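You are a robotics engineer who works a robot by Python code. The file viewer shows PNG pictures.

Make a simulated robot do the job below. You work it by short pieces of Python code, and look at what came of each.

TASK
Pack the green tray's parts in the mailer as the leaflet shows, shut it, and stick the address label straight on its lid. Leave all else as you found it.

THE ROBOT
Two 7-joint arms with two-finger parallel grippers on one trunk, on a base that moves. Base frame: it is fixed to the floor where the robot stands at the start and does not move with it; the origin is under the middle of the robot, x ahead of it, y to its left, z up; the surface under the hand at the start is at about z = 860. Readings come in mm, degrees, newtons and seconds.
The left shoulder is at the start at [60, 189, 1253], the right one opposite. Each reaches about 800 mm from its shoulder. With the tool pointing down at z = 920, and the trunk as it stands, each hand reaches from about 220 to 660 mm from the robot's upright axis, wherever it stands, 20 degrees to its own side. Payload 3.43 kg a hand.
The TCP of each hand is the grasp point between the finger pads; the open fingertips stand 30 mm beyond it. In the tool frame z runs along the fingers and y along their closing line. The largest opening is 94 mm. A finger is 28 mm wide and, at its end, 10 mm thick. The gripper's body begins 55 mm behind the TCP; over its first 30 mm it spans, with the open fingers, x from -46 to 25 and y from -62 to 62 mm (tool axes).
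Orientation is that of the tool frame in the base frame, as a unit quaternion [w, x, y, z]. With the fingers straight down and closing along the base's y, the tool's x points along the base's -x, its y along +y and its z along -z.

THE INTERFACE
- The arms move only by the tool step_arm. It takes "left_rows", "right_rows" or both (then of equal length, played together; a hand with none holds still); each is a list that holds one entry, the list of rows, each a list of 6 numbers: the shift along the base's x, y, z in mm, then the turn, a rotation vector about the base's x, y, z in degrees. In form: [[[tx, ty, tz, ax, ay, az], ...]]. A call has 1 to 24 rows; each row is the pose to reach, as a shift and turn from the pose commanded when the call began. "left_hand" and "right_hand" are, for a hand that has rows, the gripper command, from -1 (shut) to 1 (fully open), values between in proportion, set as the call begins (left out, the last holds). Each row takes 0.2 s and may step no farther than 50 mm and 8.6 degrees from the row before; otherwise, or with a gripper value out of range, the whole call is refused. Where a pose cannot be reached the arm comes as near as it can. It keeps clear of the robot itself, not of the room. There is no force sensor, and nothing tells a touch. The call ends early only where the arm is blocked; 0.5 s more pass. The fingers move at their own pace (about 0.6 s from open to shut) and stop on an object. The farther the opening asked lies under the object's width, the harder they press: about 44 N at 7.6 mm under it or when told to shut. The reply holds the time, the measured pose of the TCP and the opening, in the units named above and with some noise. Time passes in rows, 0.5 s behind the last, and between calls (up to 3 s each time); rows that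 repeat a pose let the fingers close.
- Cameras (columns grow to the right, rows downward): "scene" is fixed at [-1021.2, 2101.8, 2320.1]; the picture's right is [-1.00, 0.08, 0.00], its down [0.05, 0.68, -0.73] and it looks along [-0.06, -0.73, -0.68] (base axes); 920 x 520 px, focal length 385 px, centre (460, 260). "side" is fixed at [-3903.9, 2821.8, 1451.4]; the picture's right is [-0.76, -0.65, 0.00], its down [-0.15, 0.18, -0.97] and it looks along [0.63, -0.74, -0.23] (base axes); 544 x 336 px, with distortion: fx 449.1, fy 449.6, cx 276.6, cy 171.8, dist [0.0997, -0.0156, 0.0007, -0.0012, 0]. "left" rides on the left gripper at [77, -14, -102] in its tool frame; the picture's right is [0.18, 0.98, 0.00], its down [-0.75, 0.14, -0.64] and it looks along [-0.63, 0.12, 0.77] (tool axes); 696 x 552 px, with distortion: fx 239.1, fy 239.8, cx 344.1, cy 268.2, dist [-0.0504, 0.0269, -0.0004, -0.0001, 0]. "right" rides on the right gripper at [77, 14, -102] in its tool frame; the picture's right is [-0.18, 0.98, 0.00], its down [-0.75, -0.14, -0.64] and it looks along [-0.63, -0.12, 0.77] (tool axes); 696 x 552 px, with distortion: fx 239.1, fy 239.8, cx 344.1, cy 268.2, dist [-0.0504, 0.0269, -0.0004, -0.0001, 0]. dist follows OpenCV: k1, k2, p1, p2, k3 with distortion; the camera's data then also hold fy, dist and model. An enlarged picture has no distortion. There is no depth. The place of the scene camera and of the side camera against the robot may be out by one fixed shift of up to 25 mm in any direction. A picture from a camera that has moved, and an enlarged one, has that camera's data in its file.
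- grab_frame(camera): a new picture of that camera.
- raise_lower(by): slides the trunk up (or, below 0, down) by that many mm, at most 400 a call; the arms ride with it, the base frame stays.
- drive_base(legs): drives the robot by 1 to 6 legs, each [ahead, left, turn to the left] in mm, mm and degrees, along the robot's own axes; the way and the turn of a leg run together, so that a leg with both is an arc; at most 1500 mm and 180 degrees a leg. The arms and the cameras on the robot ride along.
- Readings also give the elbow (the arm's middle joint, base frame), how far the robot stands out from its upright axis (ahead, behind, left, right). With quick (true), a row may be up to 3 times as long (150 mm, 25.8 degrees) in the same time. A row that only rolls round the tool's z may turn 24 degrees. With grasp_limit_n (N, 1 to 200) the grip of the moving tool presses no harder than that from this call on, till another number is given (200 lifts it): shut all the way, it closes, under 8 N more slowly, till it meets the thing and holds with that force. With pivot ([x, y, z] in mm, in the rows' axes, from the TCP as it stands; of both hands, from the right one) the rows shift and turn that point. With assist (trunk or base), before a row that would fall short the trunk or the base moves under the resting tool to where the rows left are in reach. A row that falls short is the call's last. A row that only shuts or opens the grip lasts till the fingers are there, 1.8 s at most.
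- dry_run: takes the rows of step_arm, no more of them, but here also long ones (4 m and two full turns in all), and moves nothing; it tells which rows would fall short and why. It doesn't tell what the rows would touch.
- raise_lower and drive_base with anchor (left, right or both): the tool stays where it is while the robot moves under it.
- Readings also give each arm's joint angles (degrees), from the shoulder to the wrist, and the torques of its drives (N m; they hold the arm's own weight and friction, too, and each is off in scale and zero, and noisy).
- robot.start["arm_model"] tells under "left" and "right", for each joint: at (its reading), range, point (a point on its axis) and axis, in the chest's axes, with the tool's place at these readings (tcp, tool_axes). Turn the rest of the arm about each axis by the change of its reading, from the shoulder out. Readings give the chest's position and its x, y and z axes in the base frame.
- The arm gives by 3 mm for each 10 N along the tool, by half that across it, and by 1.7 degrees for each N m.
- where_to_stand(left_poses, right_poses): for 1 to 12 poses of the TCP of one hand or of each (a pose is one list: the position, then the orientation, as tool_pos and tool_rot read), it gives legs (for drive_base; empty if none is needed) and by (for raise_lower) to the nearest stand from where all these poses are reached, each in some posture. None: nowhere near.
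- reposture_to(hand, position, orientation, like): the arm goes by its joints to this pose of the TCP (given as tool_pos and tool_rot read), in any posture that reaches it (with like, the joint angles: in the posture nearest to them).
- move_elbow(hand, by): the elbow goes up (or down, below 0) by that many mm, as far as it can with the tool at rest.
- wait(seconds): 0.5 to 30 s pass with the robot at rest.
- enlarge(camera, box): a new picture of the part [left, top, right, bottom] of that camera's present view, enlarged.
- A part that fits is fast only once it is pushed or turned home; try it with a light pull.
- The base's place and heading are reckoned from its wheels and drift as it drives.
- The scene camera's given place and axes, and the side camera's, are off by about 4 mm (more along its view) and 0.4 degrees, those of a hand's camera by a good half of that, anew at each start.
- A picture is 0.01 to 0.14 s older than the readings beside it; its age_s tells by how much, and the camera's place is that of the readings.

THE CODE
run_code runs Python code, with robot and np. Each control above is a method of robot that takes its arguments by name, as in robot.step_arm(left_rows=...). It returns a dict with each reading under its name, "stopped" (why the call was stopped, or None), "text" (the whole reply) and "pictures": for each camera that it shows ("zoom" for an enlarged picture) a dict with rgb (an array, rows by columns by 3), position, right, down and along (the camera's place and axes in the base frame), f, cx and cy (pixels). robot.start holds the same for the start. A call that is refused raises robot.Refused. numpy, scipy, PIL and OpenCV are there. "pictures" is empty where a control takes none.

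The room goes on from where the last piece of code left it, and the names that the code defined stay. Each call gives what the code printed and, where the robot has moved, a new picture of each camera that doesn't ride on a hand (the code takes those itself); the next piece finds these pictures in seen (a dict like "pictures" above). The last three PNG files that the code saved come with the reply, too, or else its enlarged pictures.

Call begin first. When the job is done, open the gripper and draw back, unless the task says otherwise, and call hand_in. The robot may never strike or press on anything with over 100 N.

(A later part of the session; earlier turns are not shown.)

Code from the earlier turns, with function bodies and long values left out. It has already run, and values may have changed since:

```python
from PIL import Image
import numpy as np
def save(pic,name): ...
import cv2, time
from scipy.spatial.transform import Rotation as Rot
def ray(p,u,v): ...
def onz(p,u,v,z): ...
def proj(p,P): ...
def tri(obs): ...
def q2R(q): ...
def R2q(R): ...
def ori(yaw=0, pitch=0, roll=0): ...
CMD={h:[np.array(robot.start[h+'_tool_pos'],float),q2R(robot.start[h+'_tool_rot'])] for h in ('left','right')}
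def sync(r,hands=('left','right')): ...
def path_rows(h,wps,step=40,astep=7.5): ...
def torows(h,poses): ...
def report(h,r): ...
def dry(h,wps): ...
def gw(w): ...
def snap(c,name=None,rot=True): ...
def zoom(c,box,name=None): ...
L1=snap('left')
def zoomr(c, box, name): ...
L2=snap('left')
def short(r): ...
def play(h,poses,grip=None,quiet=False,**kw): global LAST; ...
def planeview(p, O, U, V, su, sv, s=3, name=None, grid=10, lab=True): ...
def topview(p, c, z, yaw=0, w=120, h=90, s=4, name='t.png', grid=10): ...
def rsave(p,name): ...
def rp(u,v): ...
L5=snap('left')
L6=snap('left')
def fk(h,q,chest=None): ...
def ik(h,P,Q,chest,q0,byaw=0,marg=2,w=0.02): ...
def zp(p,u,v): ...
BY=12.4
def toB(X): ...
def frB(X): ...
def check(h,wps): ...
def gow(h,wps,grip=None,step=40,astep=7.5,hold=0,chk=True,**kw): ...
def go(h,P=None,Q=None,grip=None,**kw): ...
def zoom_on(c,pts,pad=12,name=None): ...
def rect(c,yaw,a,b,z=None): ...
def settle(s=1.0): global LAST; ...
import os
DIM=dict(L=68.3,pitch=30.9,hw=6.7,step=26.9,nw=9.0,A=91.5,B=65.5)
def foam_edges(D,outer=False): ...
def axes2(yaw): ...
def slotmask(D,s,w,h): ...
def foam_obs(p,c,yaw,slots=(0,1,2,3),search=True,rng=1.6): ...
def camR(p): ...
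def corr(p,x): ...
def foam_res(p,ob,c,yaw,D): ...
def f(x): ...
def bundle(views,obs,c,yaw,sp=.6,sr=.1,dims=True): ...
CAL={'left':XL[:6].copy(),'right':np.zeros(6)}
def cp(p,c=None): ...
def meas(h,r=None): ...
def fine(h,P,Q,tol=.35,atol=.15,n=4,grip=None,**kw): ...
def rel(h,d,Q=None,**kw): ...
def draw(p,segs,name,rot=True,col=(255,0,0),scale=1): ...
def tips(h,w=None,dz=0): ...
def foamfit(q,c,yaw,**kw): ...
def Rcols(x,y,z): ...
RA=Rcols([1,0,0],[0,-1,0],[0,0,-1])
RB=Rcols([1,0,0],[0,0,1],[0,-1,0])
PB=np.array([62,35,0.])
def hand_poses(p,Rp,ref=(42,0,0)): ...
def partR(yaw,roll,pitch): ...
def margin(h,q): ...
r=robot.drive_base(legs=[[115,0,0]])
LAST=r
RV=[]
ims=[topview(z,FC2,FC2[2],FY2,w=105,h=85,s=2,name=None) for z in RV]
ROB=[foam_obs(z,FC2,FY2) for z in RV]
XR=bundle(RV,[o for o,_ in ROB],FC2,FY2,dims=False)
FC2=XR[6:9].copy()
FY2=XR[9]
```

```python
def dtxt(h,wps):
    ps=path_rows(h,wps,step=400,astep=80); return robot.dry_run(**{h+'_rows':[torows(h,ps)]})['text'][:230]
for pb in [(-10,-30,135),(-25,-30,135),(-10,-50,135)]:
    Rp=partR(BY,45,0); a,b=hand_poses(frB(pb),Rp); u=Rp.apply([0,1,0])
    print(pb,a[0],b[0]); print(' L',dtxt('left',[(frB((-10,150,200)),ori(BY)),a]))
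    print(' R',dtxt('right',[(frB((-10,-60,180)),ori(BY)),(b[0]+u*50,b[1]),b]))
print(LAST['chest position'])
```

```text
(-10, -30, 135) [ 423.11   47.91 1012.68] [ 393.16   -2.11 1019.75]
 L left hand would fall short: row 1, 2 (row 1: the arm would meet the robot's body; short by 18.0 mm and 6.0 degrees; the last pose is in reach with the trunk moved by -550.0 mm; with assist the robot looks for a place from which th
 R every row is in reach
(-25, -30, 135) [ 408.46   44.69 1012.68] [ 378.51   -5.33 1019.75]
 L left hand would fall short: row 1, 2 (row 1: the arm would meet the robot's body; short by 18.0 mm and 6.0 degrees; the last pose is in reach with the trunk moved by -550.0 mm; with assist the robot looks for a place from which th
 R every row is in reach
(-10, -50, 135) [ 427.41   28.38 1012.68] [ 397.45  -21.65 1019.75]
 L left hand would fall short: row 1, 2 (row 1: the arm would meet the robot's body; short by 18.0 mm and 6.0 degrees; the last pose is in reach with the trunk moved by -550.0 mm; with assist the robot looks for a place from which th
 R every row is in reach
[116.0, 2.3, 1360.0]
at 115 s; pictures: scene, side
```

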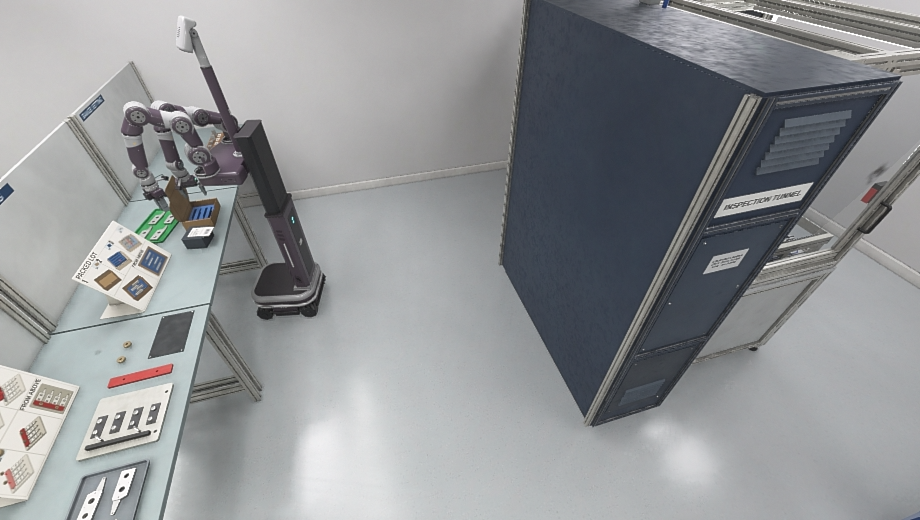

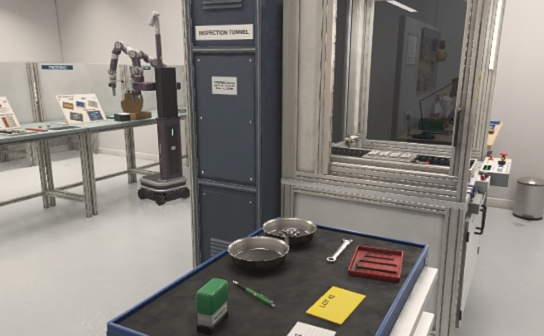

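```python
gow('right',[(frB((-20,-40,170)),ori(-10)),(frB((-10,-200,170)),ori(BY))])
for pb in [(-10,-30,135),(-25,-30,135)]:
    Rp=partR(BY,45,0); a,b=hand_poses(frB(pb),Rp)
    print(pb,' L',dtxt('left',[(frB((-10,170,170)),ori(60)),(frB((-10,60,160)),ori(BY)),a]))
print(LAST['chest position'])
```

```text
right pos [ 446.4 -142.7 1029.4] err [ 2.52 -3.02 -0.6 ] aerr [0.2  0.25 0.12] w 94.0 t 118.1 
(-10, -30, 135)  L every row is in reach
(-25, -30, 135)  L every row is in reach
[117.4, -1.2, 1359.7]
at 118 s; pictures: scene, side
```

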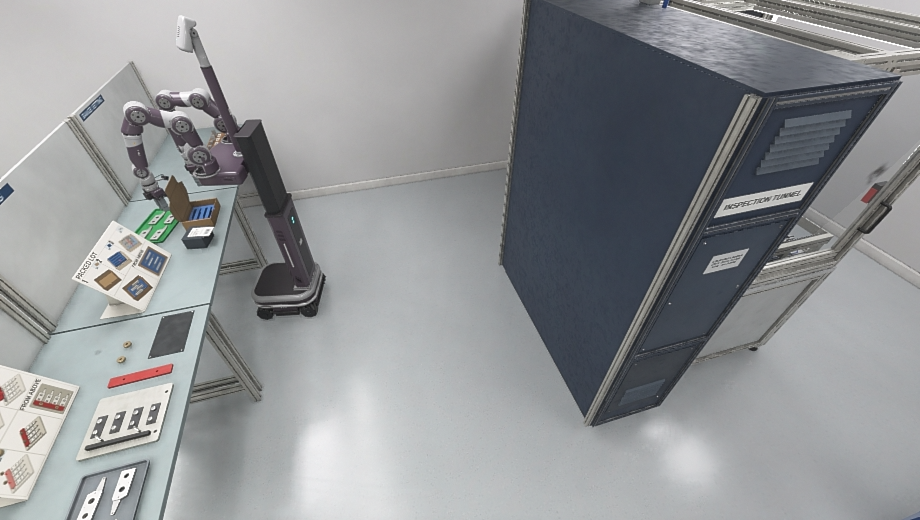

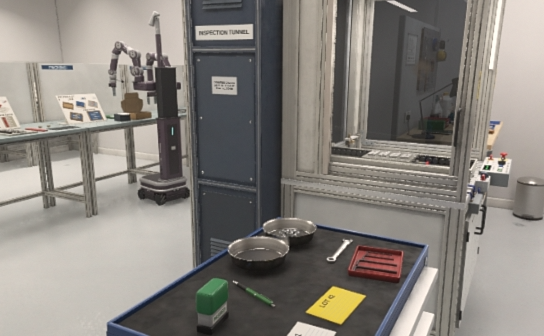

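```python
gow('left',[((450,310,1120),ori(90)),((590,290,1080),ori(90)),((640,265,1000),ori(90))],grip=gw(62),grasp_limit_n=200); settle()
T1=zoom_on('left',rect((647,205,876),0,85,75),name='z1.png')
topview(cp(T1),(647,205),876,0,w=90,h=80,s=6,name='t.png')
```

```text
left pos [642.3 265.3 999.5] err [ 2.3  0.3 -0.5] aerr [-0.08 -0.08  0.  ] w 61.6 t 121.5
at 123 s; pictures: scene, side, z1.png, t.png
```

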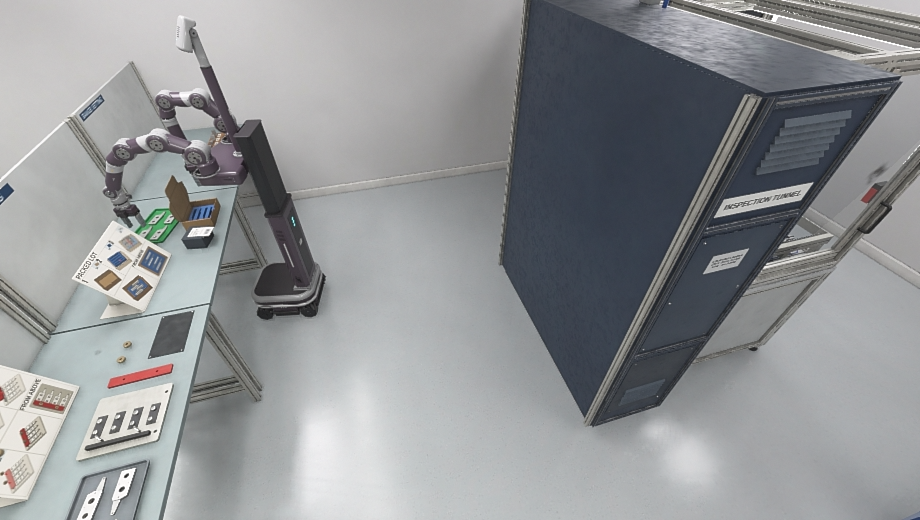

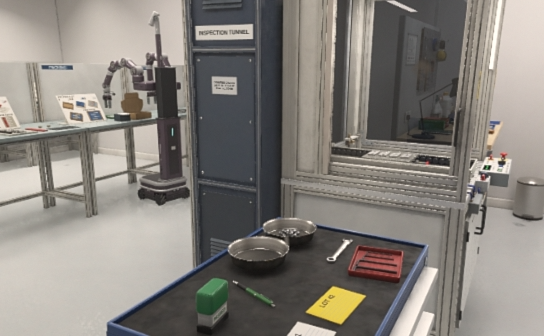

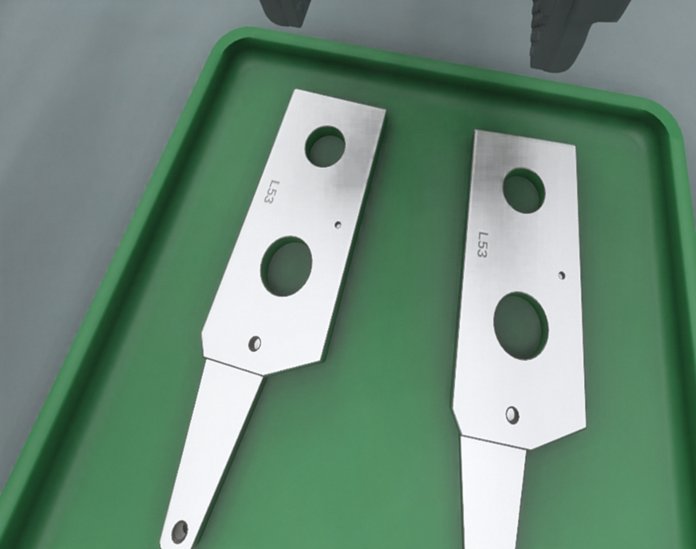

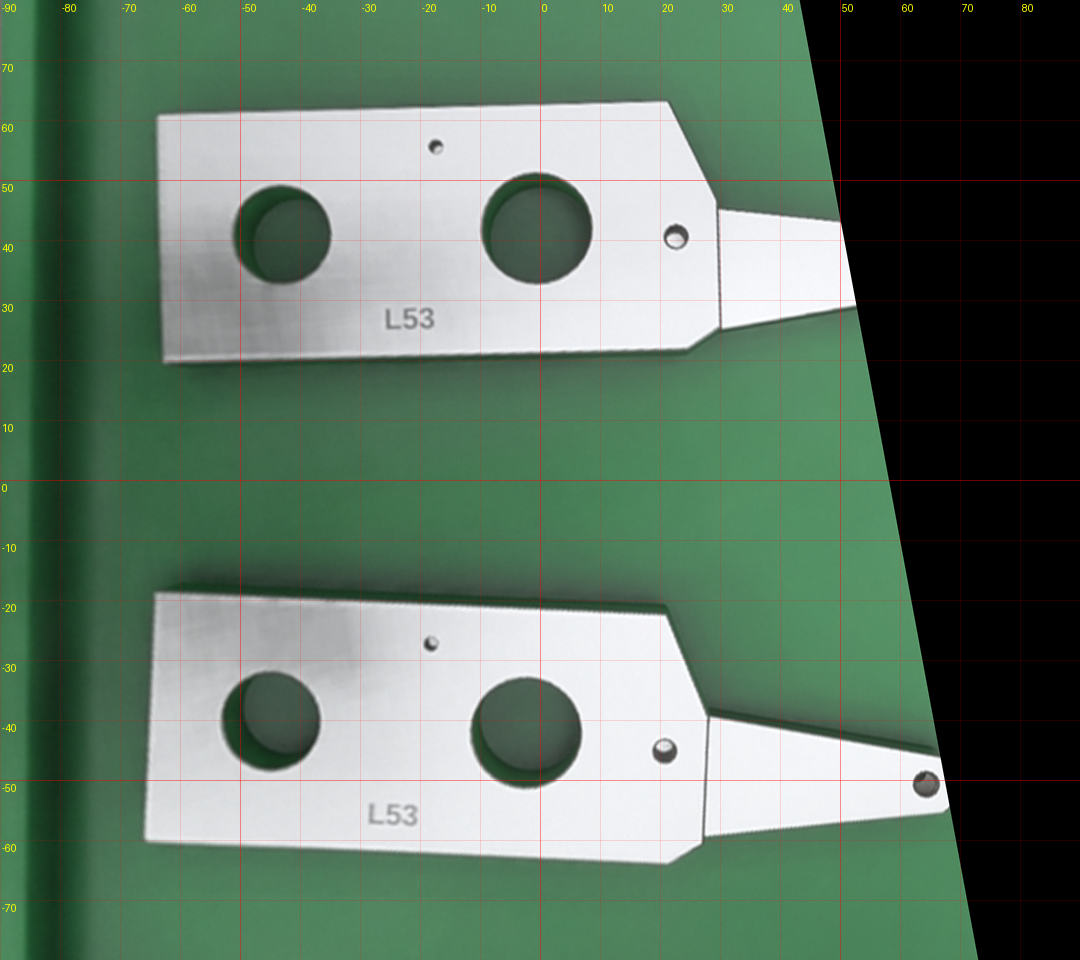

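```python
from scipy import ndimage as ndi
def holes(q,c,z,w=90,h=60,s=6):
    im=topview(q,c,z,0,w,h,s,name=None).astype(int)
    metal=(im.min(2)>95)&((im[...,1]-im[...,0])<22)
    metal=ndi.binary_opening(metal,iterations=1)
    lab,n=ndi.label(~metal); out=[]
    for i in range(1,n+1):
        m=lab==i; ar=m.sum()/s/s
        if 170<ar<310:
            jj,ii=np.nonzero(m)
            if jj.min()==0 or ii.min()==0: continue
            cs,_=cv2.findContours(m.astype(np.uint8),cv2.RETR_EXTERNAL,cv2.CHAIN_APPROX_NONE); (a,b),(d1,d2),_=cv2.fitEllipse(max(cs,key=len))
            out.append((np.array([c[0]+h-(b+.5)/s,c[1]-((a+.5)/s-w),z]),round(d1/s,1),round(d2/s,1)))
    return out
H1=holes(cp(T1),(607,205),876,h=35); print(H1)
go('left',(607,250,935),ori(87.5),step=25); settle()
T2=zoom_on('left',rect((607,210,876),0,75,40),name='z1.png')
H2=holes(cp(T2),(607,205),876,h=35); print(H2)
for a,b in zip(sorted(H1,key=lambda x:x[1]),sorted(H2,key=lambda x:x[1])):
    print(tri([(cp(T1),*proj(cp(T1),a[0])[0]),(cp(T2),*proj(cp(T2),b[0])[0])]))
```

```text
[(array([606.8 , 249.84, 876.  ]), 15.9, 16.1), (array([604.85, 207.29, 876.  ]), 17.9, 18.0)]
left pos [609.7 250.1 933.5] err [ 2.7  0.1 -1.5] aerr [-0.08 -0.08 -0.18] w 61.6 t 123.5 
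[(array([607.64, 249.55, 876.  ]), 16.1, 16.6), (array([605.66, 206.88, 876.  ]), 18.1, 18.3)]
(array([607.39, 249.24, 877.24]), [0.4, 0.4])
(array([605.5 , 206.84, 877.69]), [0.4, 0.4])
at 125 s; pictures: scene, side, z1.png
```

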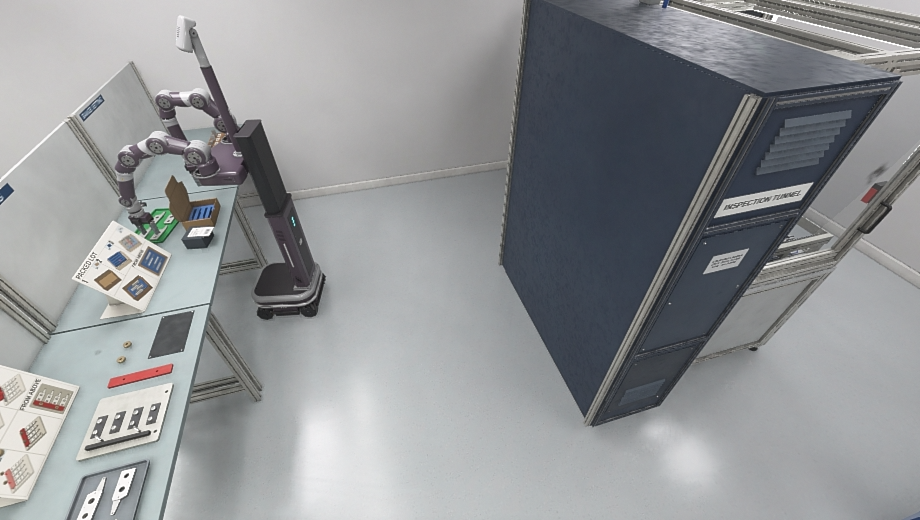

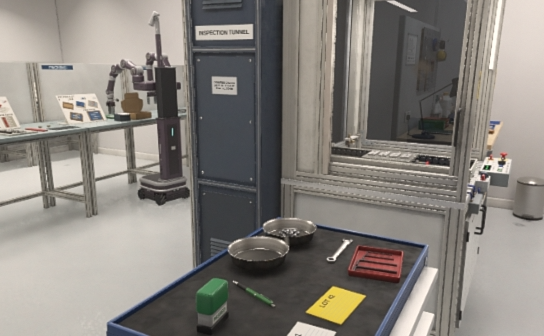

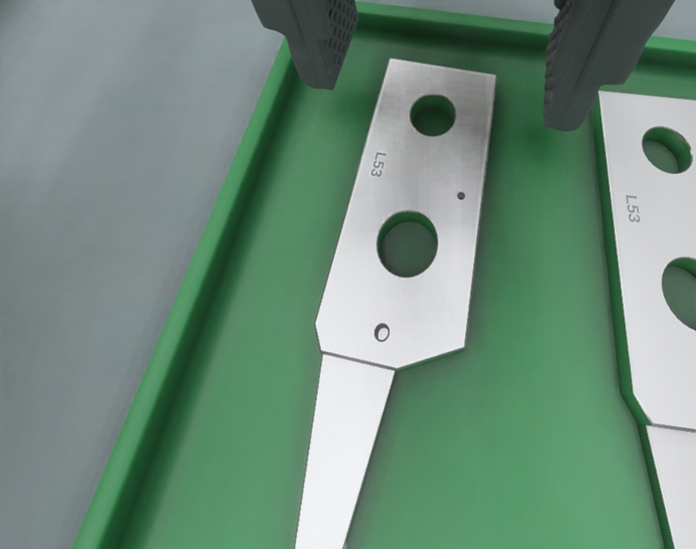

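```python
def partpose(H):
    H=sorted(H,key=lambda x:x[1]+x[2]); assert len(H)==2
    t=H[1][0]-H[0][0]; L=np.linalg.norm(t); t/=L
    O=(H[0][0]+H[1][0])/2-t*(20.2+42.5/2); yaw=np.degrees(np.arctan2(t[1],t[0]))+180
    print('blunt',O,'yaw',yaw,'spacing',L); return O,t,yaw
O,t,yw=partpose(holes(cp(T2),(607,205),877.2,h=35))
G=O+t*22; Qg=ori(yw)
fine('left',(G[0],G[1],925),Qg,tol=.8,atol=.3,n=2)
for dz in (-20,-5,-3):
    rel('left',[0,0,dz],step=6,hold=2); print(LAST['left_joint torques'])
```

```text
blunt [608.65 269.21 877.2 ] yaw 87.35323899042133 spacing 42.397488329284826
left fine [606.3 247.8 923.8] err [-1.34  0.57 -1.2 ] [-0.08 -0.08  0.05] w 61.6
left pos [608.  248.5 905. ] err [ 3.73  0.74 -1.2 ] aerr [-0.17 -0.16 -0.07] w 61.6 t 127.6 
[-0.05, -16.27, -6.56, -2.98, 0.0, -0.04, 0.01]
left pos [609.4 248.1 899.9] err [ 5.13  0.34 -1.3 ] aerr [-0.25 -0.08 -0.07] w 61.6 t 128.3 
[0.07, -16.29, -6.46, -3.04, -0.02, -0.04, 0.03]
left pos [608.3 248.8 896.5] err [ 4.03  1.04 -1.7 ] aerr [-0.25 -0.08 -0.07] w 61.6 t 129.0 
[0.13, -16.29, -6.43, -2.93, 0.0, -0.03, 0.06]
at 129 s; pictures: scene, side
```

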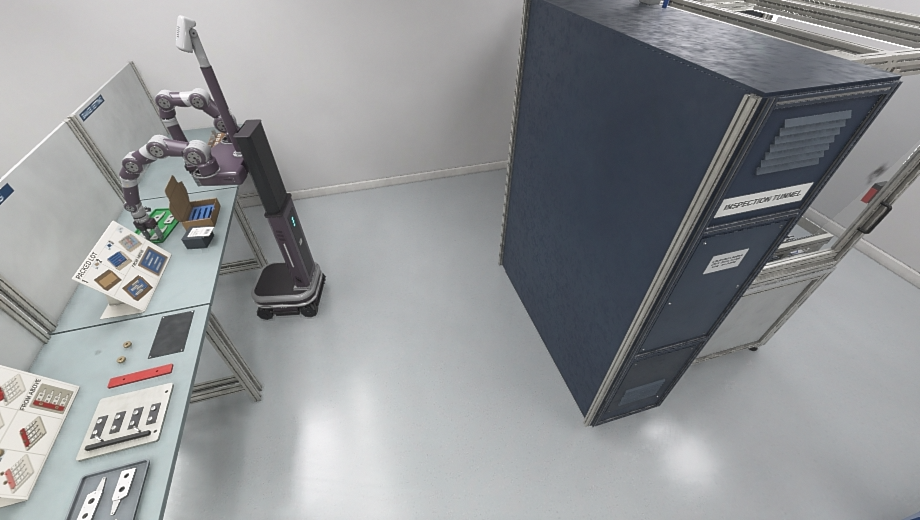

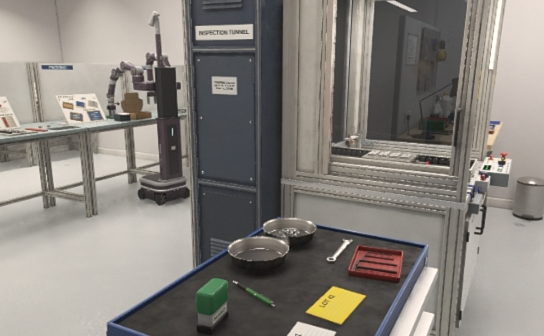

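```python
rel('left',[0,0,0],grip=-1,hold=4)
zA=zoom_on('left',rect((607,205,877),0,75,30)); 
rel('left',[0,0,25],step=6,hold=2); print(LAST['left_joint torques'])
P,R=meas('left')
def inhandA(name='z1.png',zt=19.5):
    P,R=meas('left'); pts=P+R.apply([[x,y,zt] for x in (-30,120) for y in (-30,30)])
    z=zoom_on('left',pts); q=cp(z)
    planeview(q,P+R.apply([0,0,zt]),R.apply([1,0,0]),R.apply([0,-1,0]),(-40,125),(-40,40),6,name); return z
zB=inhandA('t.png'); rsave(zB,'z1.png')
```

```text
left pos [608.1 248.3 896.4] err [ 3.83  0.54 -1.8 ] aerr [-0.25 -0.08 -0.07] w 41.2 t 130.4 
left pos [607.1 247.5 922.6] err [ 2.83 -0.26 -0.6 ] aerr [-0.25 -0.08 -0.15] w 41.2 t 132.1 
[0.0, -16.28, -6.97, -3.38, 0.02, 0.11, 0.02]
at 132 s; pictures: scene, side, t.png, z1.png
```

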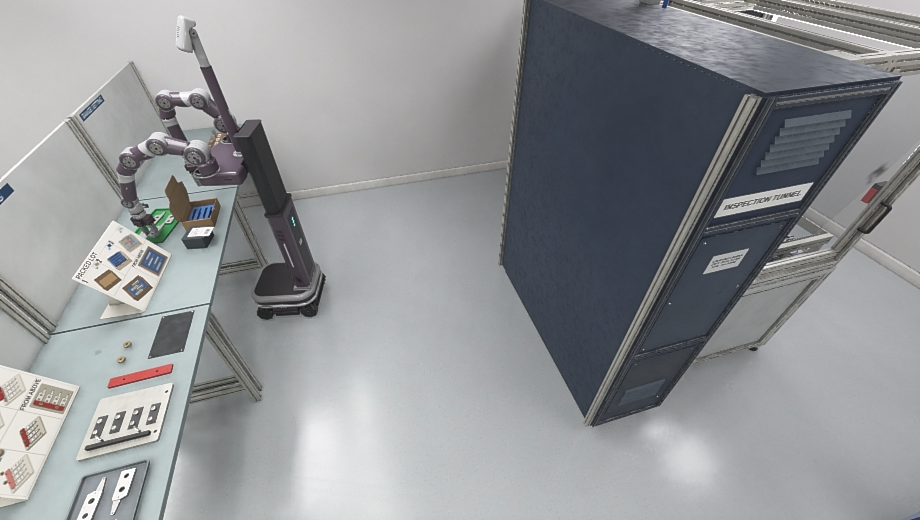

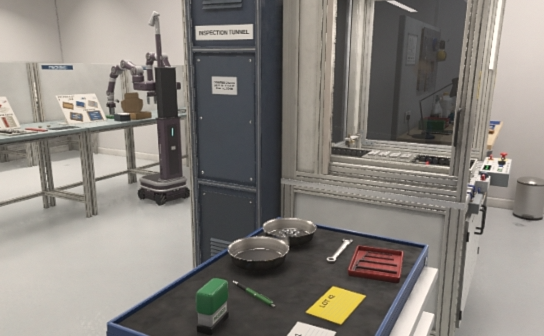

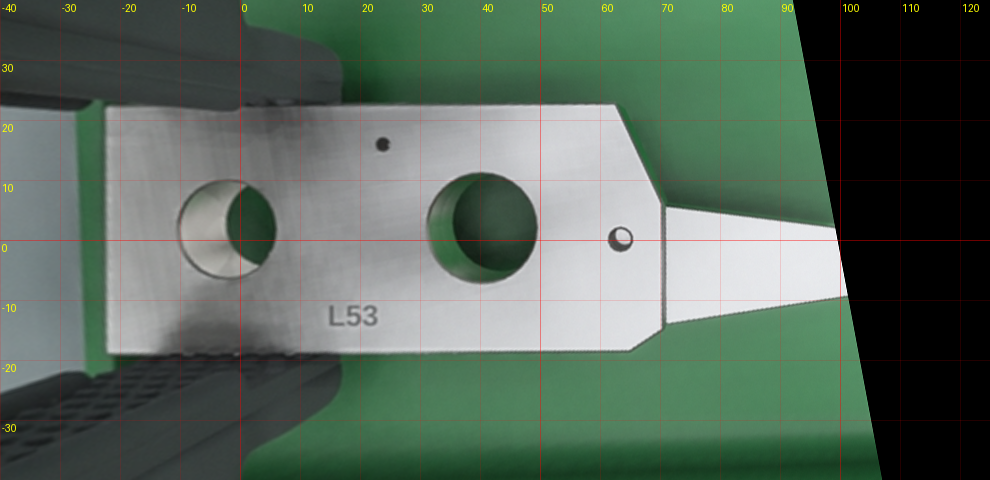

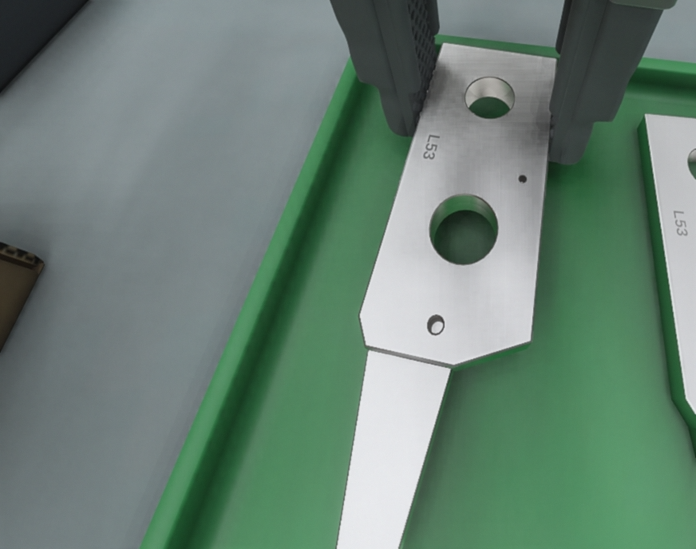

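```python
def mount(h,r,p):
    P,R=meas(h,r); return R.inv().apply(p['position']-P),(R.inv().as_matrix()@camR(p))
print(mount('left',LAST,zB))
settle(); p=snap('left'); print(mount('left',LAST,p)); print(mount('right',LAST,snap('right')))
zB=inhandA('t.png')
```

```text
(array([  76.33,  -15.87, -102.38]), array([[ 0.18, -0.75, -0.63],
       [ 0.98,  0.14,  0.12],
       [ 0.  , -0.64,  0.77]]))
(array([  76.34,  -15.58, -102.42]), array([[ 0.18, -0.75, -0.63],
       [ 0.98,  0.14,  0.12],
       [ 0.  , -0.64,  0.77]]))
(array([  76.77,   13.31, -101.58]), array([[-0.18, -0.75, -0.63],
       [ 0.98, -0.14, -0.12],
       [-0.  , -0.64,  0.77]]))
at 133 s; pictures: scene, side, t.png
```

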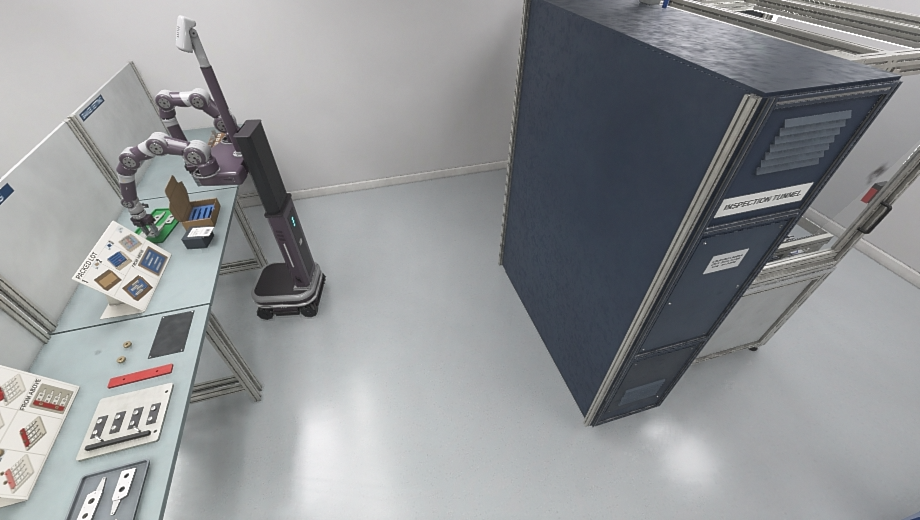

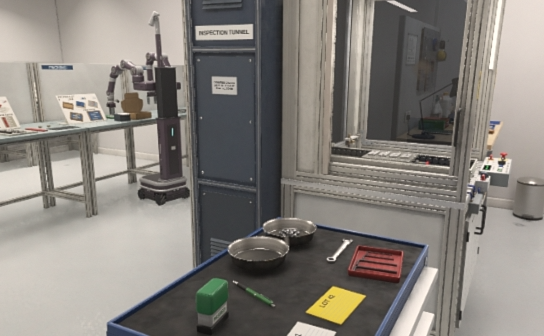

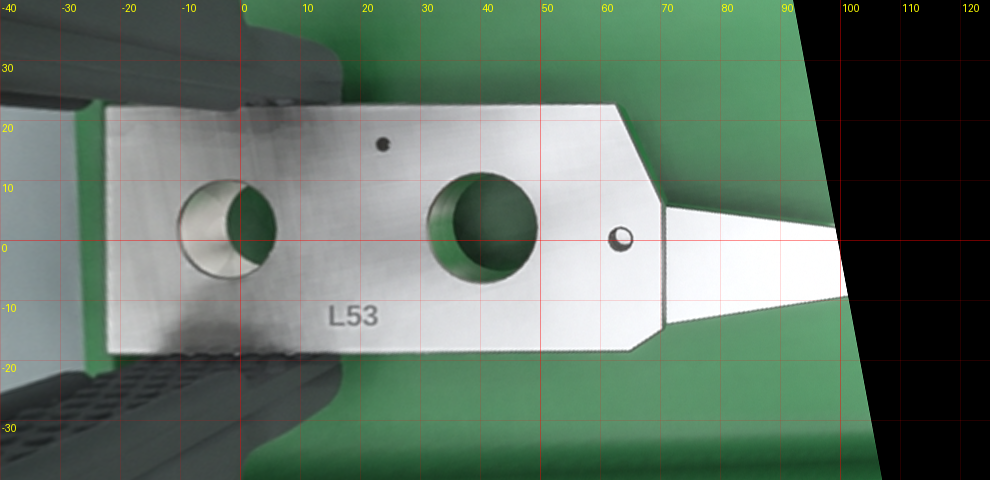

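```python
def mkmount(sg):
    az=np.radians(10.55); ti=np.radians(39.85)
    al=np.array([-np.sin(ti)*np.cos(az),sg*np.sin(ti)*np.sin(az),np.cos(ti)]); ri=np.array([sg*np.sin(az),np.cos(az),0]); return np.array([76.6,-sg*14.3,-102.]),np.stack([ri,np.cross(al,ri),al],1)
MNT={'left':mkmount(1),'right':mkmount(-1)}
np.set_printoptions(precision=4)
for h in MNT: print(np.degrees(Rot.from_matrix(MNT[h][1].T@mount(h,LAST,snap(h))[1]).as_rotvec()))
np.set_printoptions(precision=2)
def toolof(p,h=None):
    h=h or p['cam']; R=Rot.from_matrix(camR(p)@MNT[h][1].T); return p['position']-R.apply(MNT[h][0]),R
def now(h): return toolof(snap(h),h)
print(now('left')[0],meas('left')[0],CMD['left'][0],now('right')[0],meas('right')[0],CMD['right'][0])
RPH=partR(BY,45,0); HP=frB((-15,-30,135)); HA,HB=hand_poses(HP,RPH)
TOHAND=[((600,320,1090),ori(90)),((480,330,1125),ori(90)),((400,310,1110),ori(75)),(frB((-25,170,175)),ori(60)),(frB((-15,60,165)),ori(BY)),HA]
gow('left',[((605,255,990),ori(88))]+TOHAND,step=30,astep=6,hold=2)
print(LAST['left_joint angles'],LAST['chest position'])
```

```text
[-0.1219 -0.135  -0.1653]
[-0.0766  0.0509 -0.0236]
[608.48 247.96 923.08] [606.9 247.5 922.5] [604.27 247.76 923.2 ] [ 446.08 -142.39 1030.98] [ 445.9 -141.5 1031.3] [ 443.88 -139.68 1030.  ]
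left pos [ 421.7   47.2 1011.4] err [ 3.47  0.36 -1.28] aerr [-0.1   0.18  0.07] w 41.2 t 141.3 
[0.1, 45.4, 50.2, 103.2, -62.1, -51.6, 66.7] [117.2, 0.1, 1362.8]
at 141 s; pictures: scene, side
```

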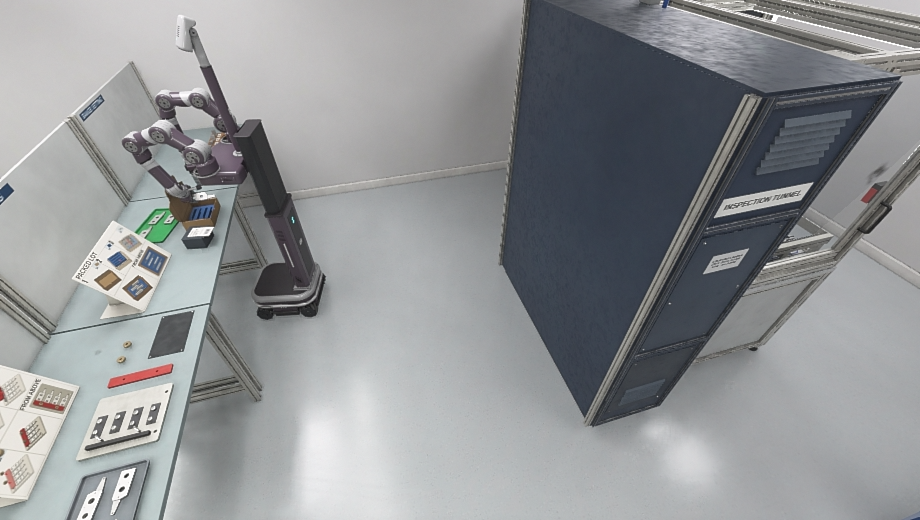

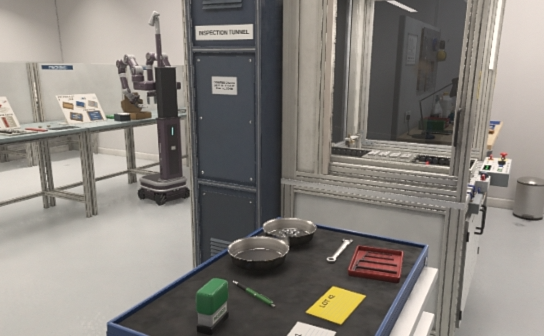

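```python
def partA(zt=19.5,tA=22.3):
    P,R=now('left'); Rp=R*RA.inv(); return P-Rp.apply([tA,0,zt+6]),Rp
def partmodel(O,Rp):
    out=[]
    ol=np.array([[0,-20.6],[87,-20.6],[92.8,-17],[92.8,3.6],[84.8,20.6],[0,20.6],[0,-20.6]])
    for n in (6,-6): out.append(O+Rp.apply(np.c_[ol,np.full(len(ol),n)]))
    for p in ol: out.append(O+Rp.apply([[*p,6],[*p,-6]]))
    tg=np.array([[92.8,-16.6],[134,-10.2],[134,-1.8],[92.8,3.6]])
    for n in (1.5,-6): out.append(O+Rp.apply(np.c_[tg,np.full(4,n)]))
    return out
O,Rp=partA(); u=Rp.apply([0,1,0])
Bp=O+Rp.apply(PB); BR=Rp*RB
gow('right',[(frB((-15,-140,190)),ori(BY,0,20)),(Bp+u*45,BR)],grip=gw(36),step=30,astep=6,hold=2); settle()
O,Rp=partA(); M=partmodel(O,Rp)
zr=zoom_on('right',np.vstack(M+tips('right'))); draw(cp(zr),M,'z1.png')
zl=zoom_on('left',np.vstack(M+tips('right'))); draw(cp(zl),M+tips('right'),'z2.png')
zoom('scene',[130,150,230,240],'z3.png'); print(LAST['right_joint angles'])
```

```text
right pos [ 400.7  -35.8 1051.5] err [ 0.79 -0.27  0.15] aerr [0.1  0.2  0.27] w 36.1 t 144.2 
[-2.8, 17.7, 77.4, 80.7, 75.5, 45.9, -83.8]
at 145 s; pictures: scene, side, z1.png, z2.png, z3.png
```

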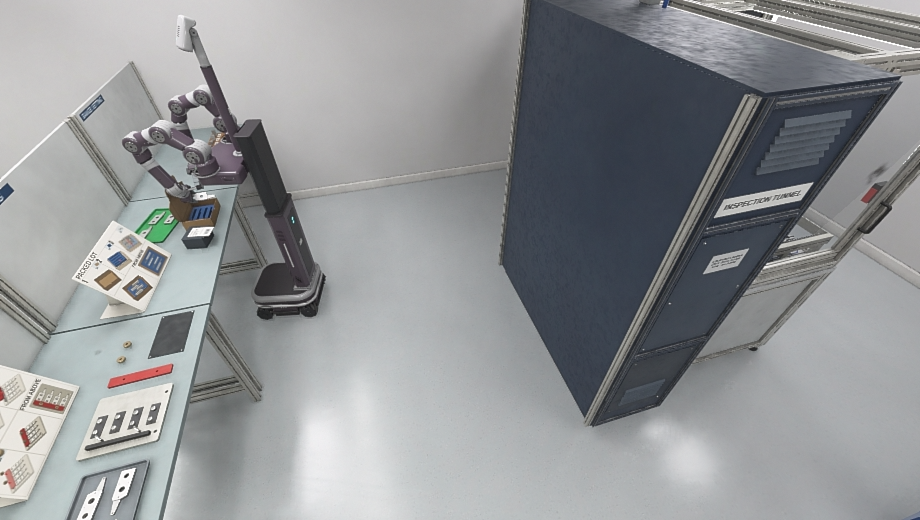

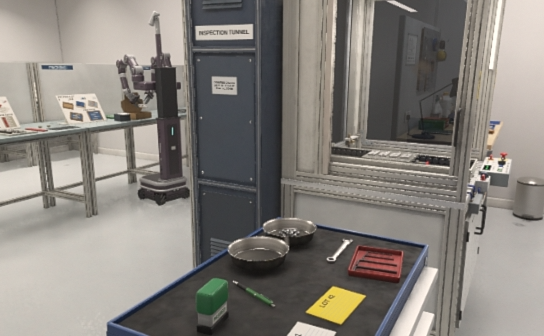

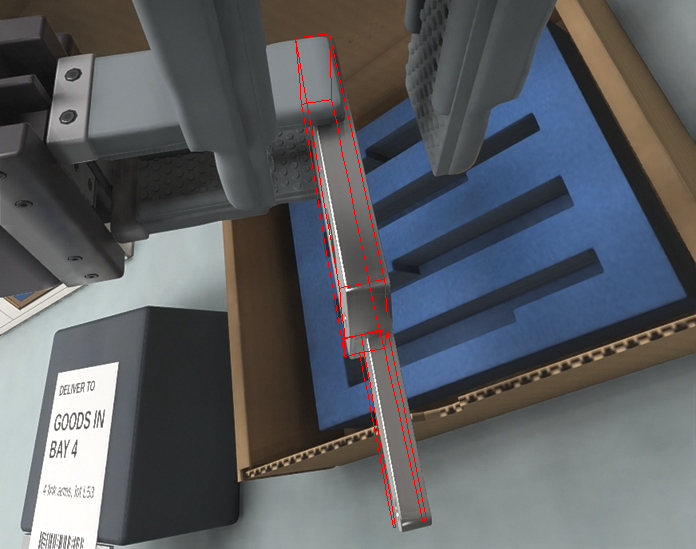

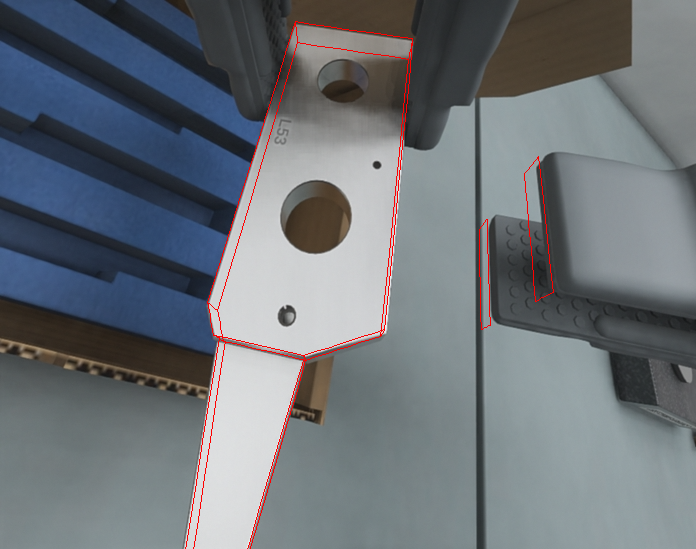

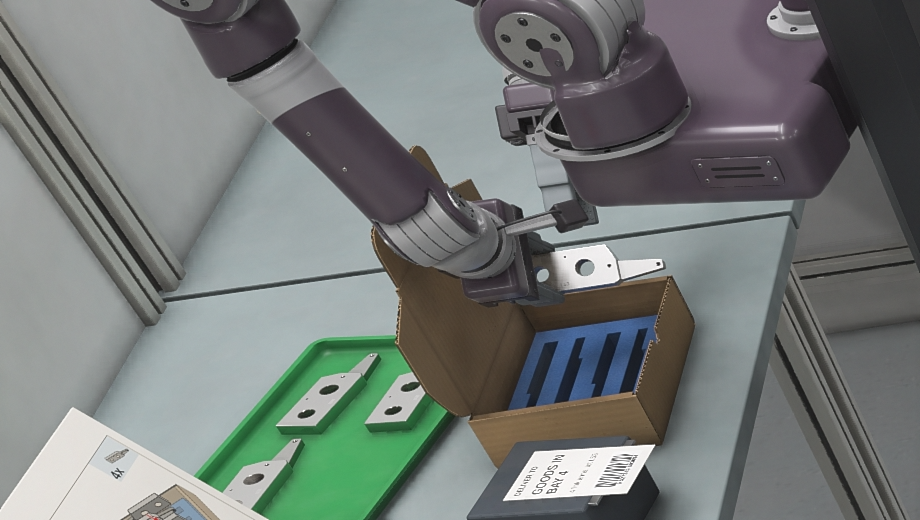

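```python
n=Rp.apply([0,0,1])
rel('right',-u*46-0.7*n,step=8,hold=3); settle(.5)
O,Rp=partA(); M=partmodel(O,Rp)
zr=zoom_on('right',np.vstack(M+tips('right'))); draw(cp(zr),M,'z1.png')
zl=zoom_on('left',np.vstack(M+tips('right'))); draw(cp(zl),M+tips('right'),'z2.png')
print(Rp.inv().apply(now('right')[0]-O))
```

```text
right pos [ 394.    -4.  1018.2] err [ 1.18  0.37 -0.06] aerr [0.1  0.2  0.27] w 36.1 t 147.1 
[60.85 34.78 -1.64]
at 148 s; pictures: scene, side, z1.png, z2.png
```

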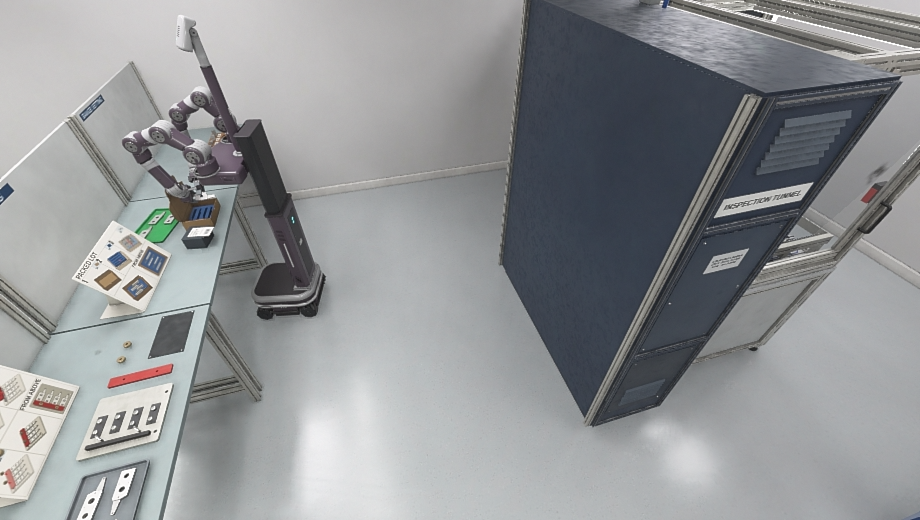

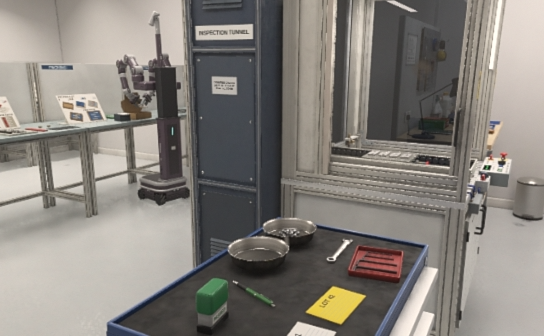

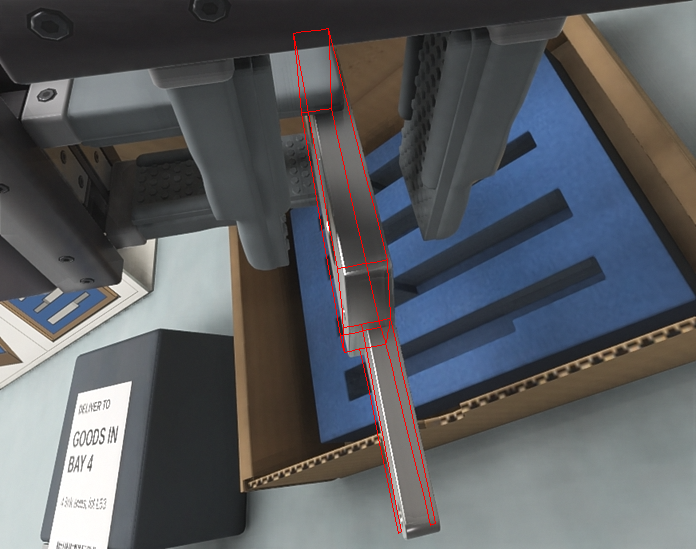

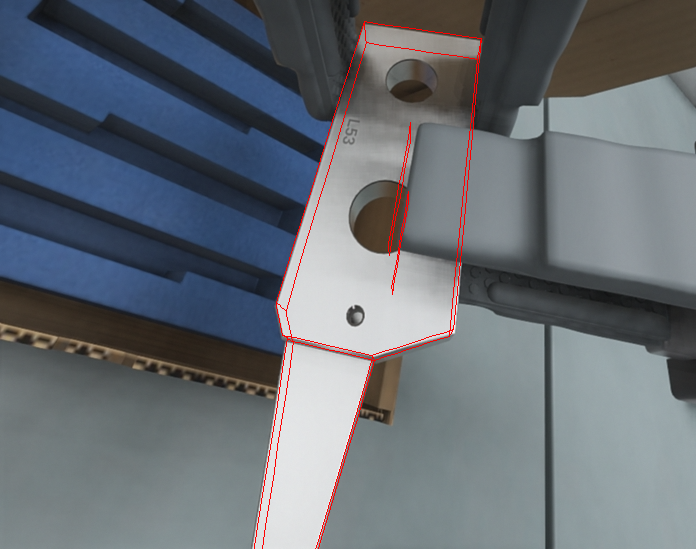

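```python
rel('right',-u*1.5+0.5*n,hold=1)
rel('right',[0,0,0],grip=-1,hold=4,grasp_limit_n=200)
assert 8<LAST['right_gripper_width']<13
rel('left',[0,0,0],grip=gw(62),hold=3)
rel('left',n*35,step=12,hold=2); settle(.5)
def partB(tB=62,uB=34,p=None):
    P,R=now('right') if p is None else toolof(p,'right'); Rp=R*RB.inv(); return P-Rp.apply([tB,uB,0]),Rp
O,Rp=partB(); M=partmodel(O,Rp)
zr=zoom_on('right',np.vstack(M+tips('right'))); draw(cp(zr),M,'z1.png',scale=2)
zl=zoom_on('left',np.vstack(M+tips('right')))
def sideB(zl,O,Rp,name): return planeview(cp(zl),O+Rp.apply([0,0,6]),Rp.apply([1,0,0]),Rp.apply([0,1,0]),(-15,145),(-35,55),6,name)
sideB(zl,O,Rp,'t.png')
```

```text
right pos [ 393.5   -3.1 1016.7] err [ 0.99 -0.11 -0.85] aerr [0.1  0.2  0.27] w 36.1 t 148.1 
right pos [ 393.4   -3.5 1017.2] err [ 0.89 -0.51 -0.35] aerr [0.1  0.2  0.27] w 11.3 t 149.5 
left pos [ 421.8   47.7 1011.9] err [ 3.57  0.86 -0.78] aerr [-0.1   0.18  0.07] w 62.1 t 150.9 
left pos [ 416.9   71.5 1036.8] err [ 4.01  0.45 -0.59] aerr [-0.1   0.18  0.07] w 62.1 t 152.1
at 153 s; pictures: scene, side, z1.png, t.png
```

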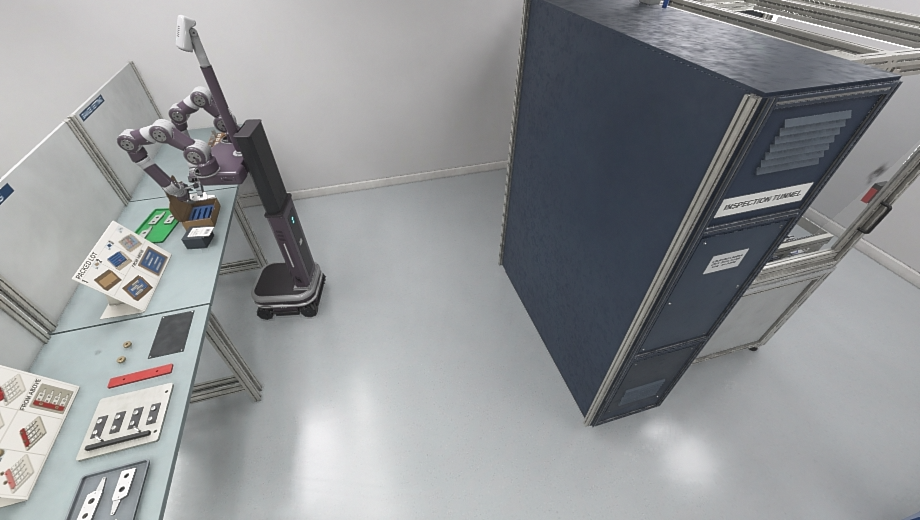

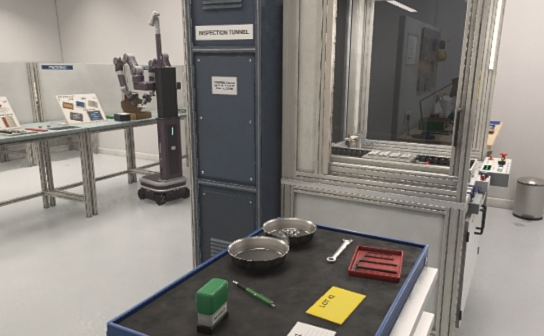

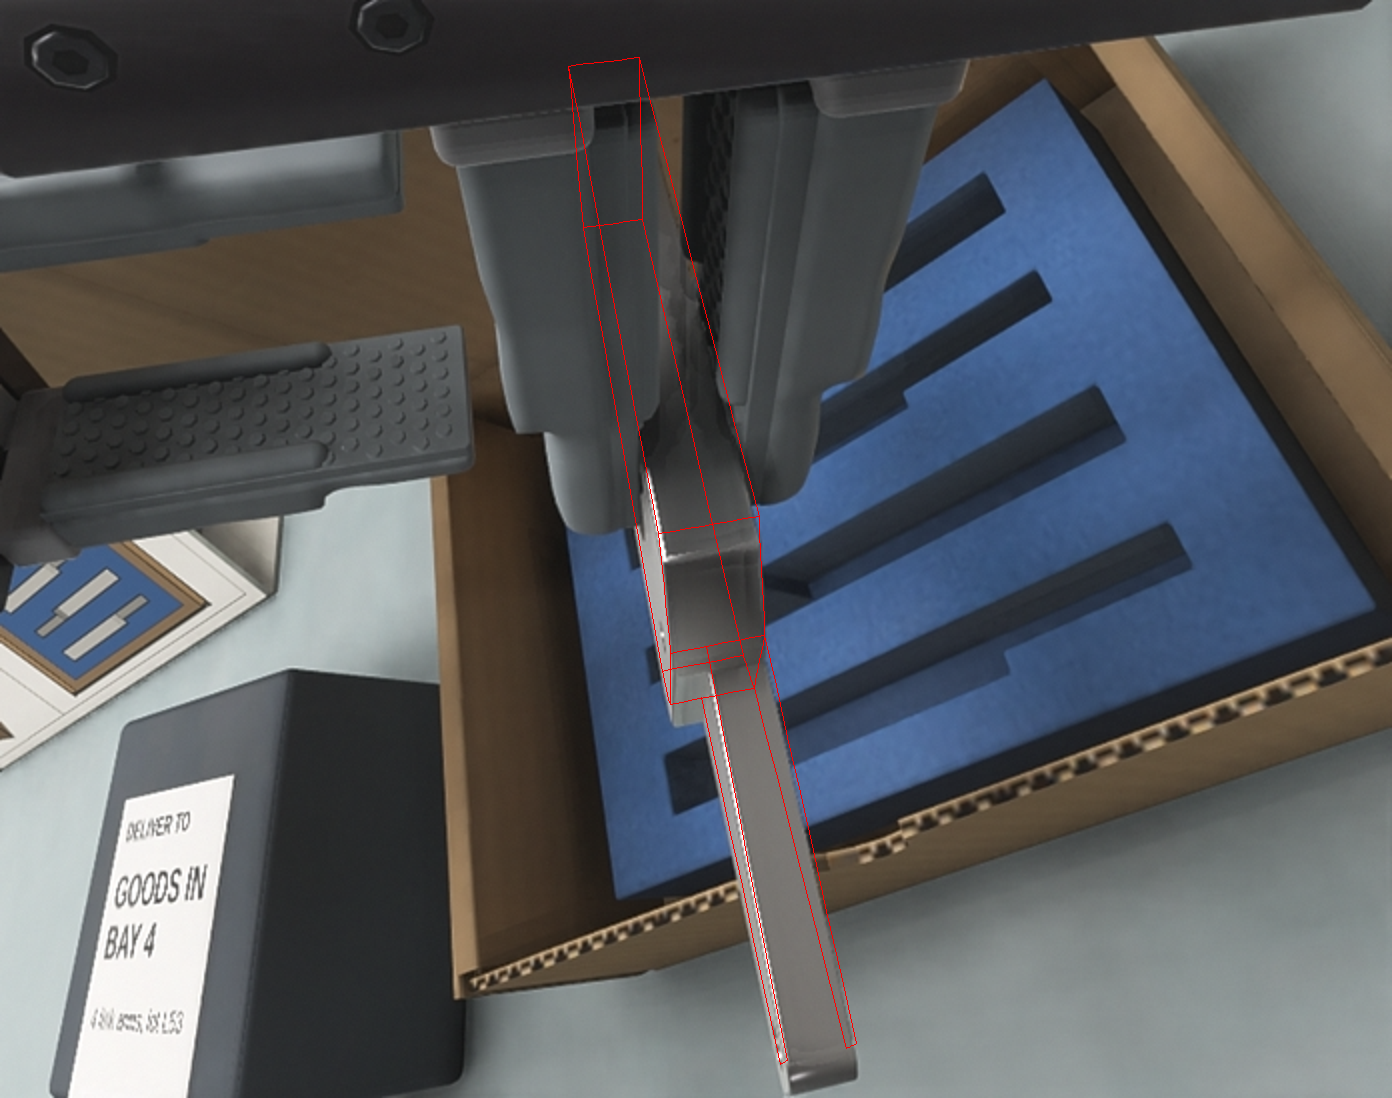

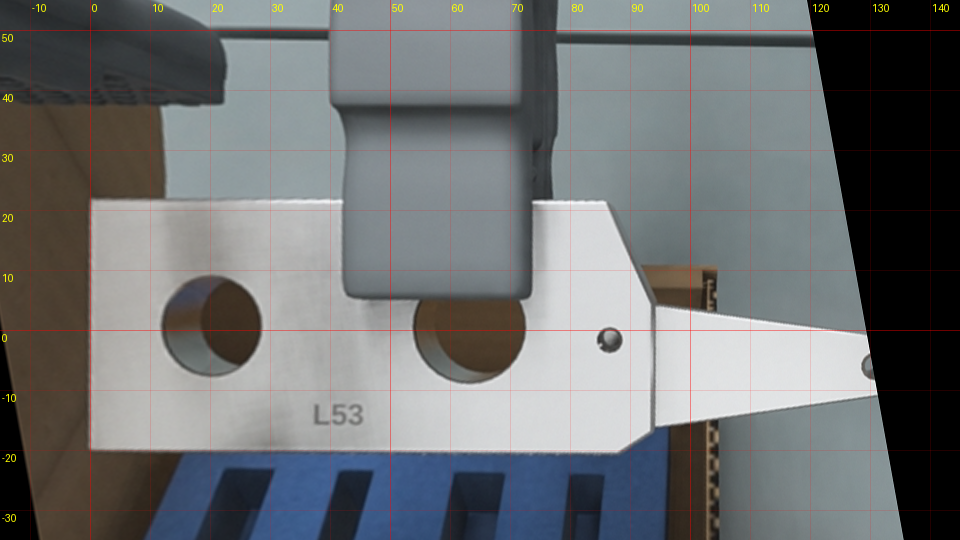

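```python
AWAY=[(frB((-15,110,185)),ori(BY+15,0,-25)),(frB((-25,190,190)),ori(60)),((400,320,1100),ori(85))]
gow('left',AWAY,step=35,astep=7)
def slotpose(k,F=None,h=0,dt=0):
    # part frame seated such that its lower edge is h above the foam top
    F=np.r_[FC2,FY2] if F is None else F
    U,V=axes2(F[3]); t=U if k%2==0 else -U; u=np.array([0,0,1.]); Rp=Rcols(t,u,np.cross(t,u))
    O=F[:3]+V*(k-1.5)*DIM['pitch']-t*(67.0-dt)+u*(20.6+h); return O,Rp
def Bpose(O,Rp,tB=60,uB=34): return O+Rp.apply([tB,uB,0]),Rp*RB
P1,Q1=Bpose(*slotpose(0,h=45))
gow('right',[(frB((-25,-20,160)),ori(BY)),(frB((-35,0,150)),ori(BY+90)),(P1,Q1)],step=25,astep=6,hold=2)
P1,Q1=Bpose(*slotpose(0,h=10)); go('right',P1,Q1,step=10,hold=2); settle()
def look(name='z1.png'):
    P,R=now('right'); z=zoom_on('right',P+R.apply([[x,y,zz] for x in (-70,90) for y in (-45,45) for zz in (15,70)])); 
    if name: rsave(z,name)
    return z
z=look(); q=cp(z); F=foamfit(q,FC2,FY2,search=False,rng=2.5)
def partviews(z,name,uB=34):
    q=cp(z); P,R=toolof(z); X=R.apply([1,0,0]); Y=R.apply([0,-1,0]); Z=R.apply([0,0,1])
    a=planeview(q,P+Z*(uB-20.6),X,Y,(5,35),(-12,12),16,'tmp_a.png',grid=5); b=planeview(q,P+Z*(uB+1.8),X,Y,(55,85),(-12,12),16,'tmp_b.png',grid=5)
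    Image.fromarray(np.hstack([np.array(Image.open('tmp_a.png')),np.array(Image.open('tmp_b.png'))])).save(name); os.remove('tmp_a.png'); os.remove('tmp_b.png')
partviews(z,'t.png')
```

```text
left pos [ 402.6  319.7 1098.2] err [ 2.6 -0.3 -1.8] aerr [-0.07  0.25  0.06] w 62.1 t 155.9 
right pos [367.   57.2 993.6] err [0.62 0.   0.3 ] aerr [-0.41  0.04  0.31] w 11.3 t 162.3 
right pos [366.5  55.6 959.8] err [ 0.12 -1.6   1.5 ] aerr [-0.41  0.04  0.31] w 11.3 t 163.7 
foam 207 [412.43  59.46 893.11  12.44] med res 0.05473149676314648
at 165 s; pictures: scene, side, z1.png, t.png
```

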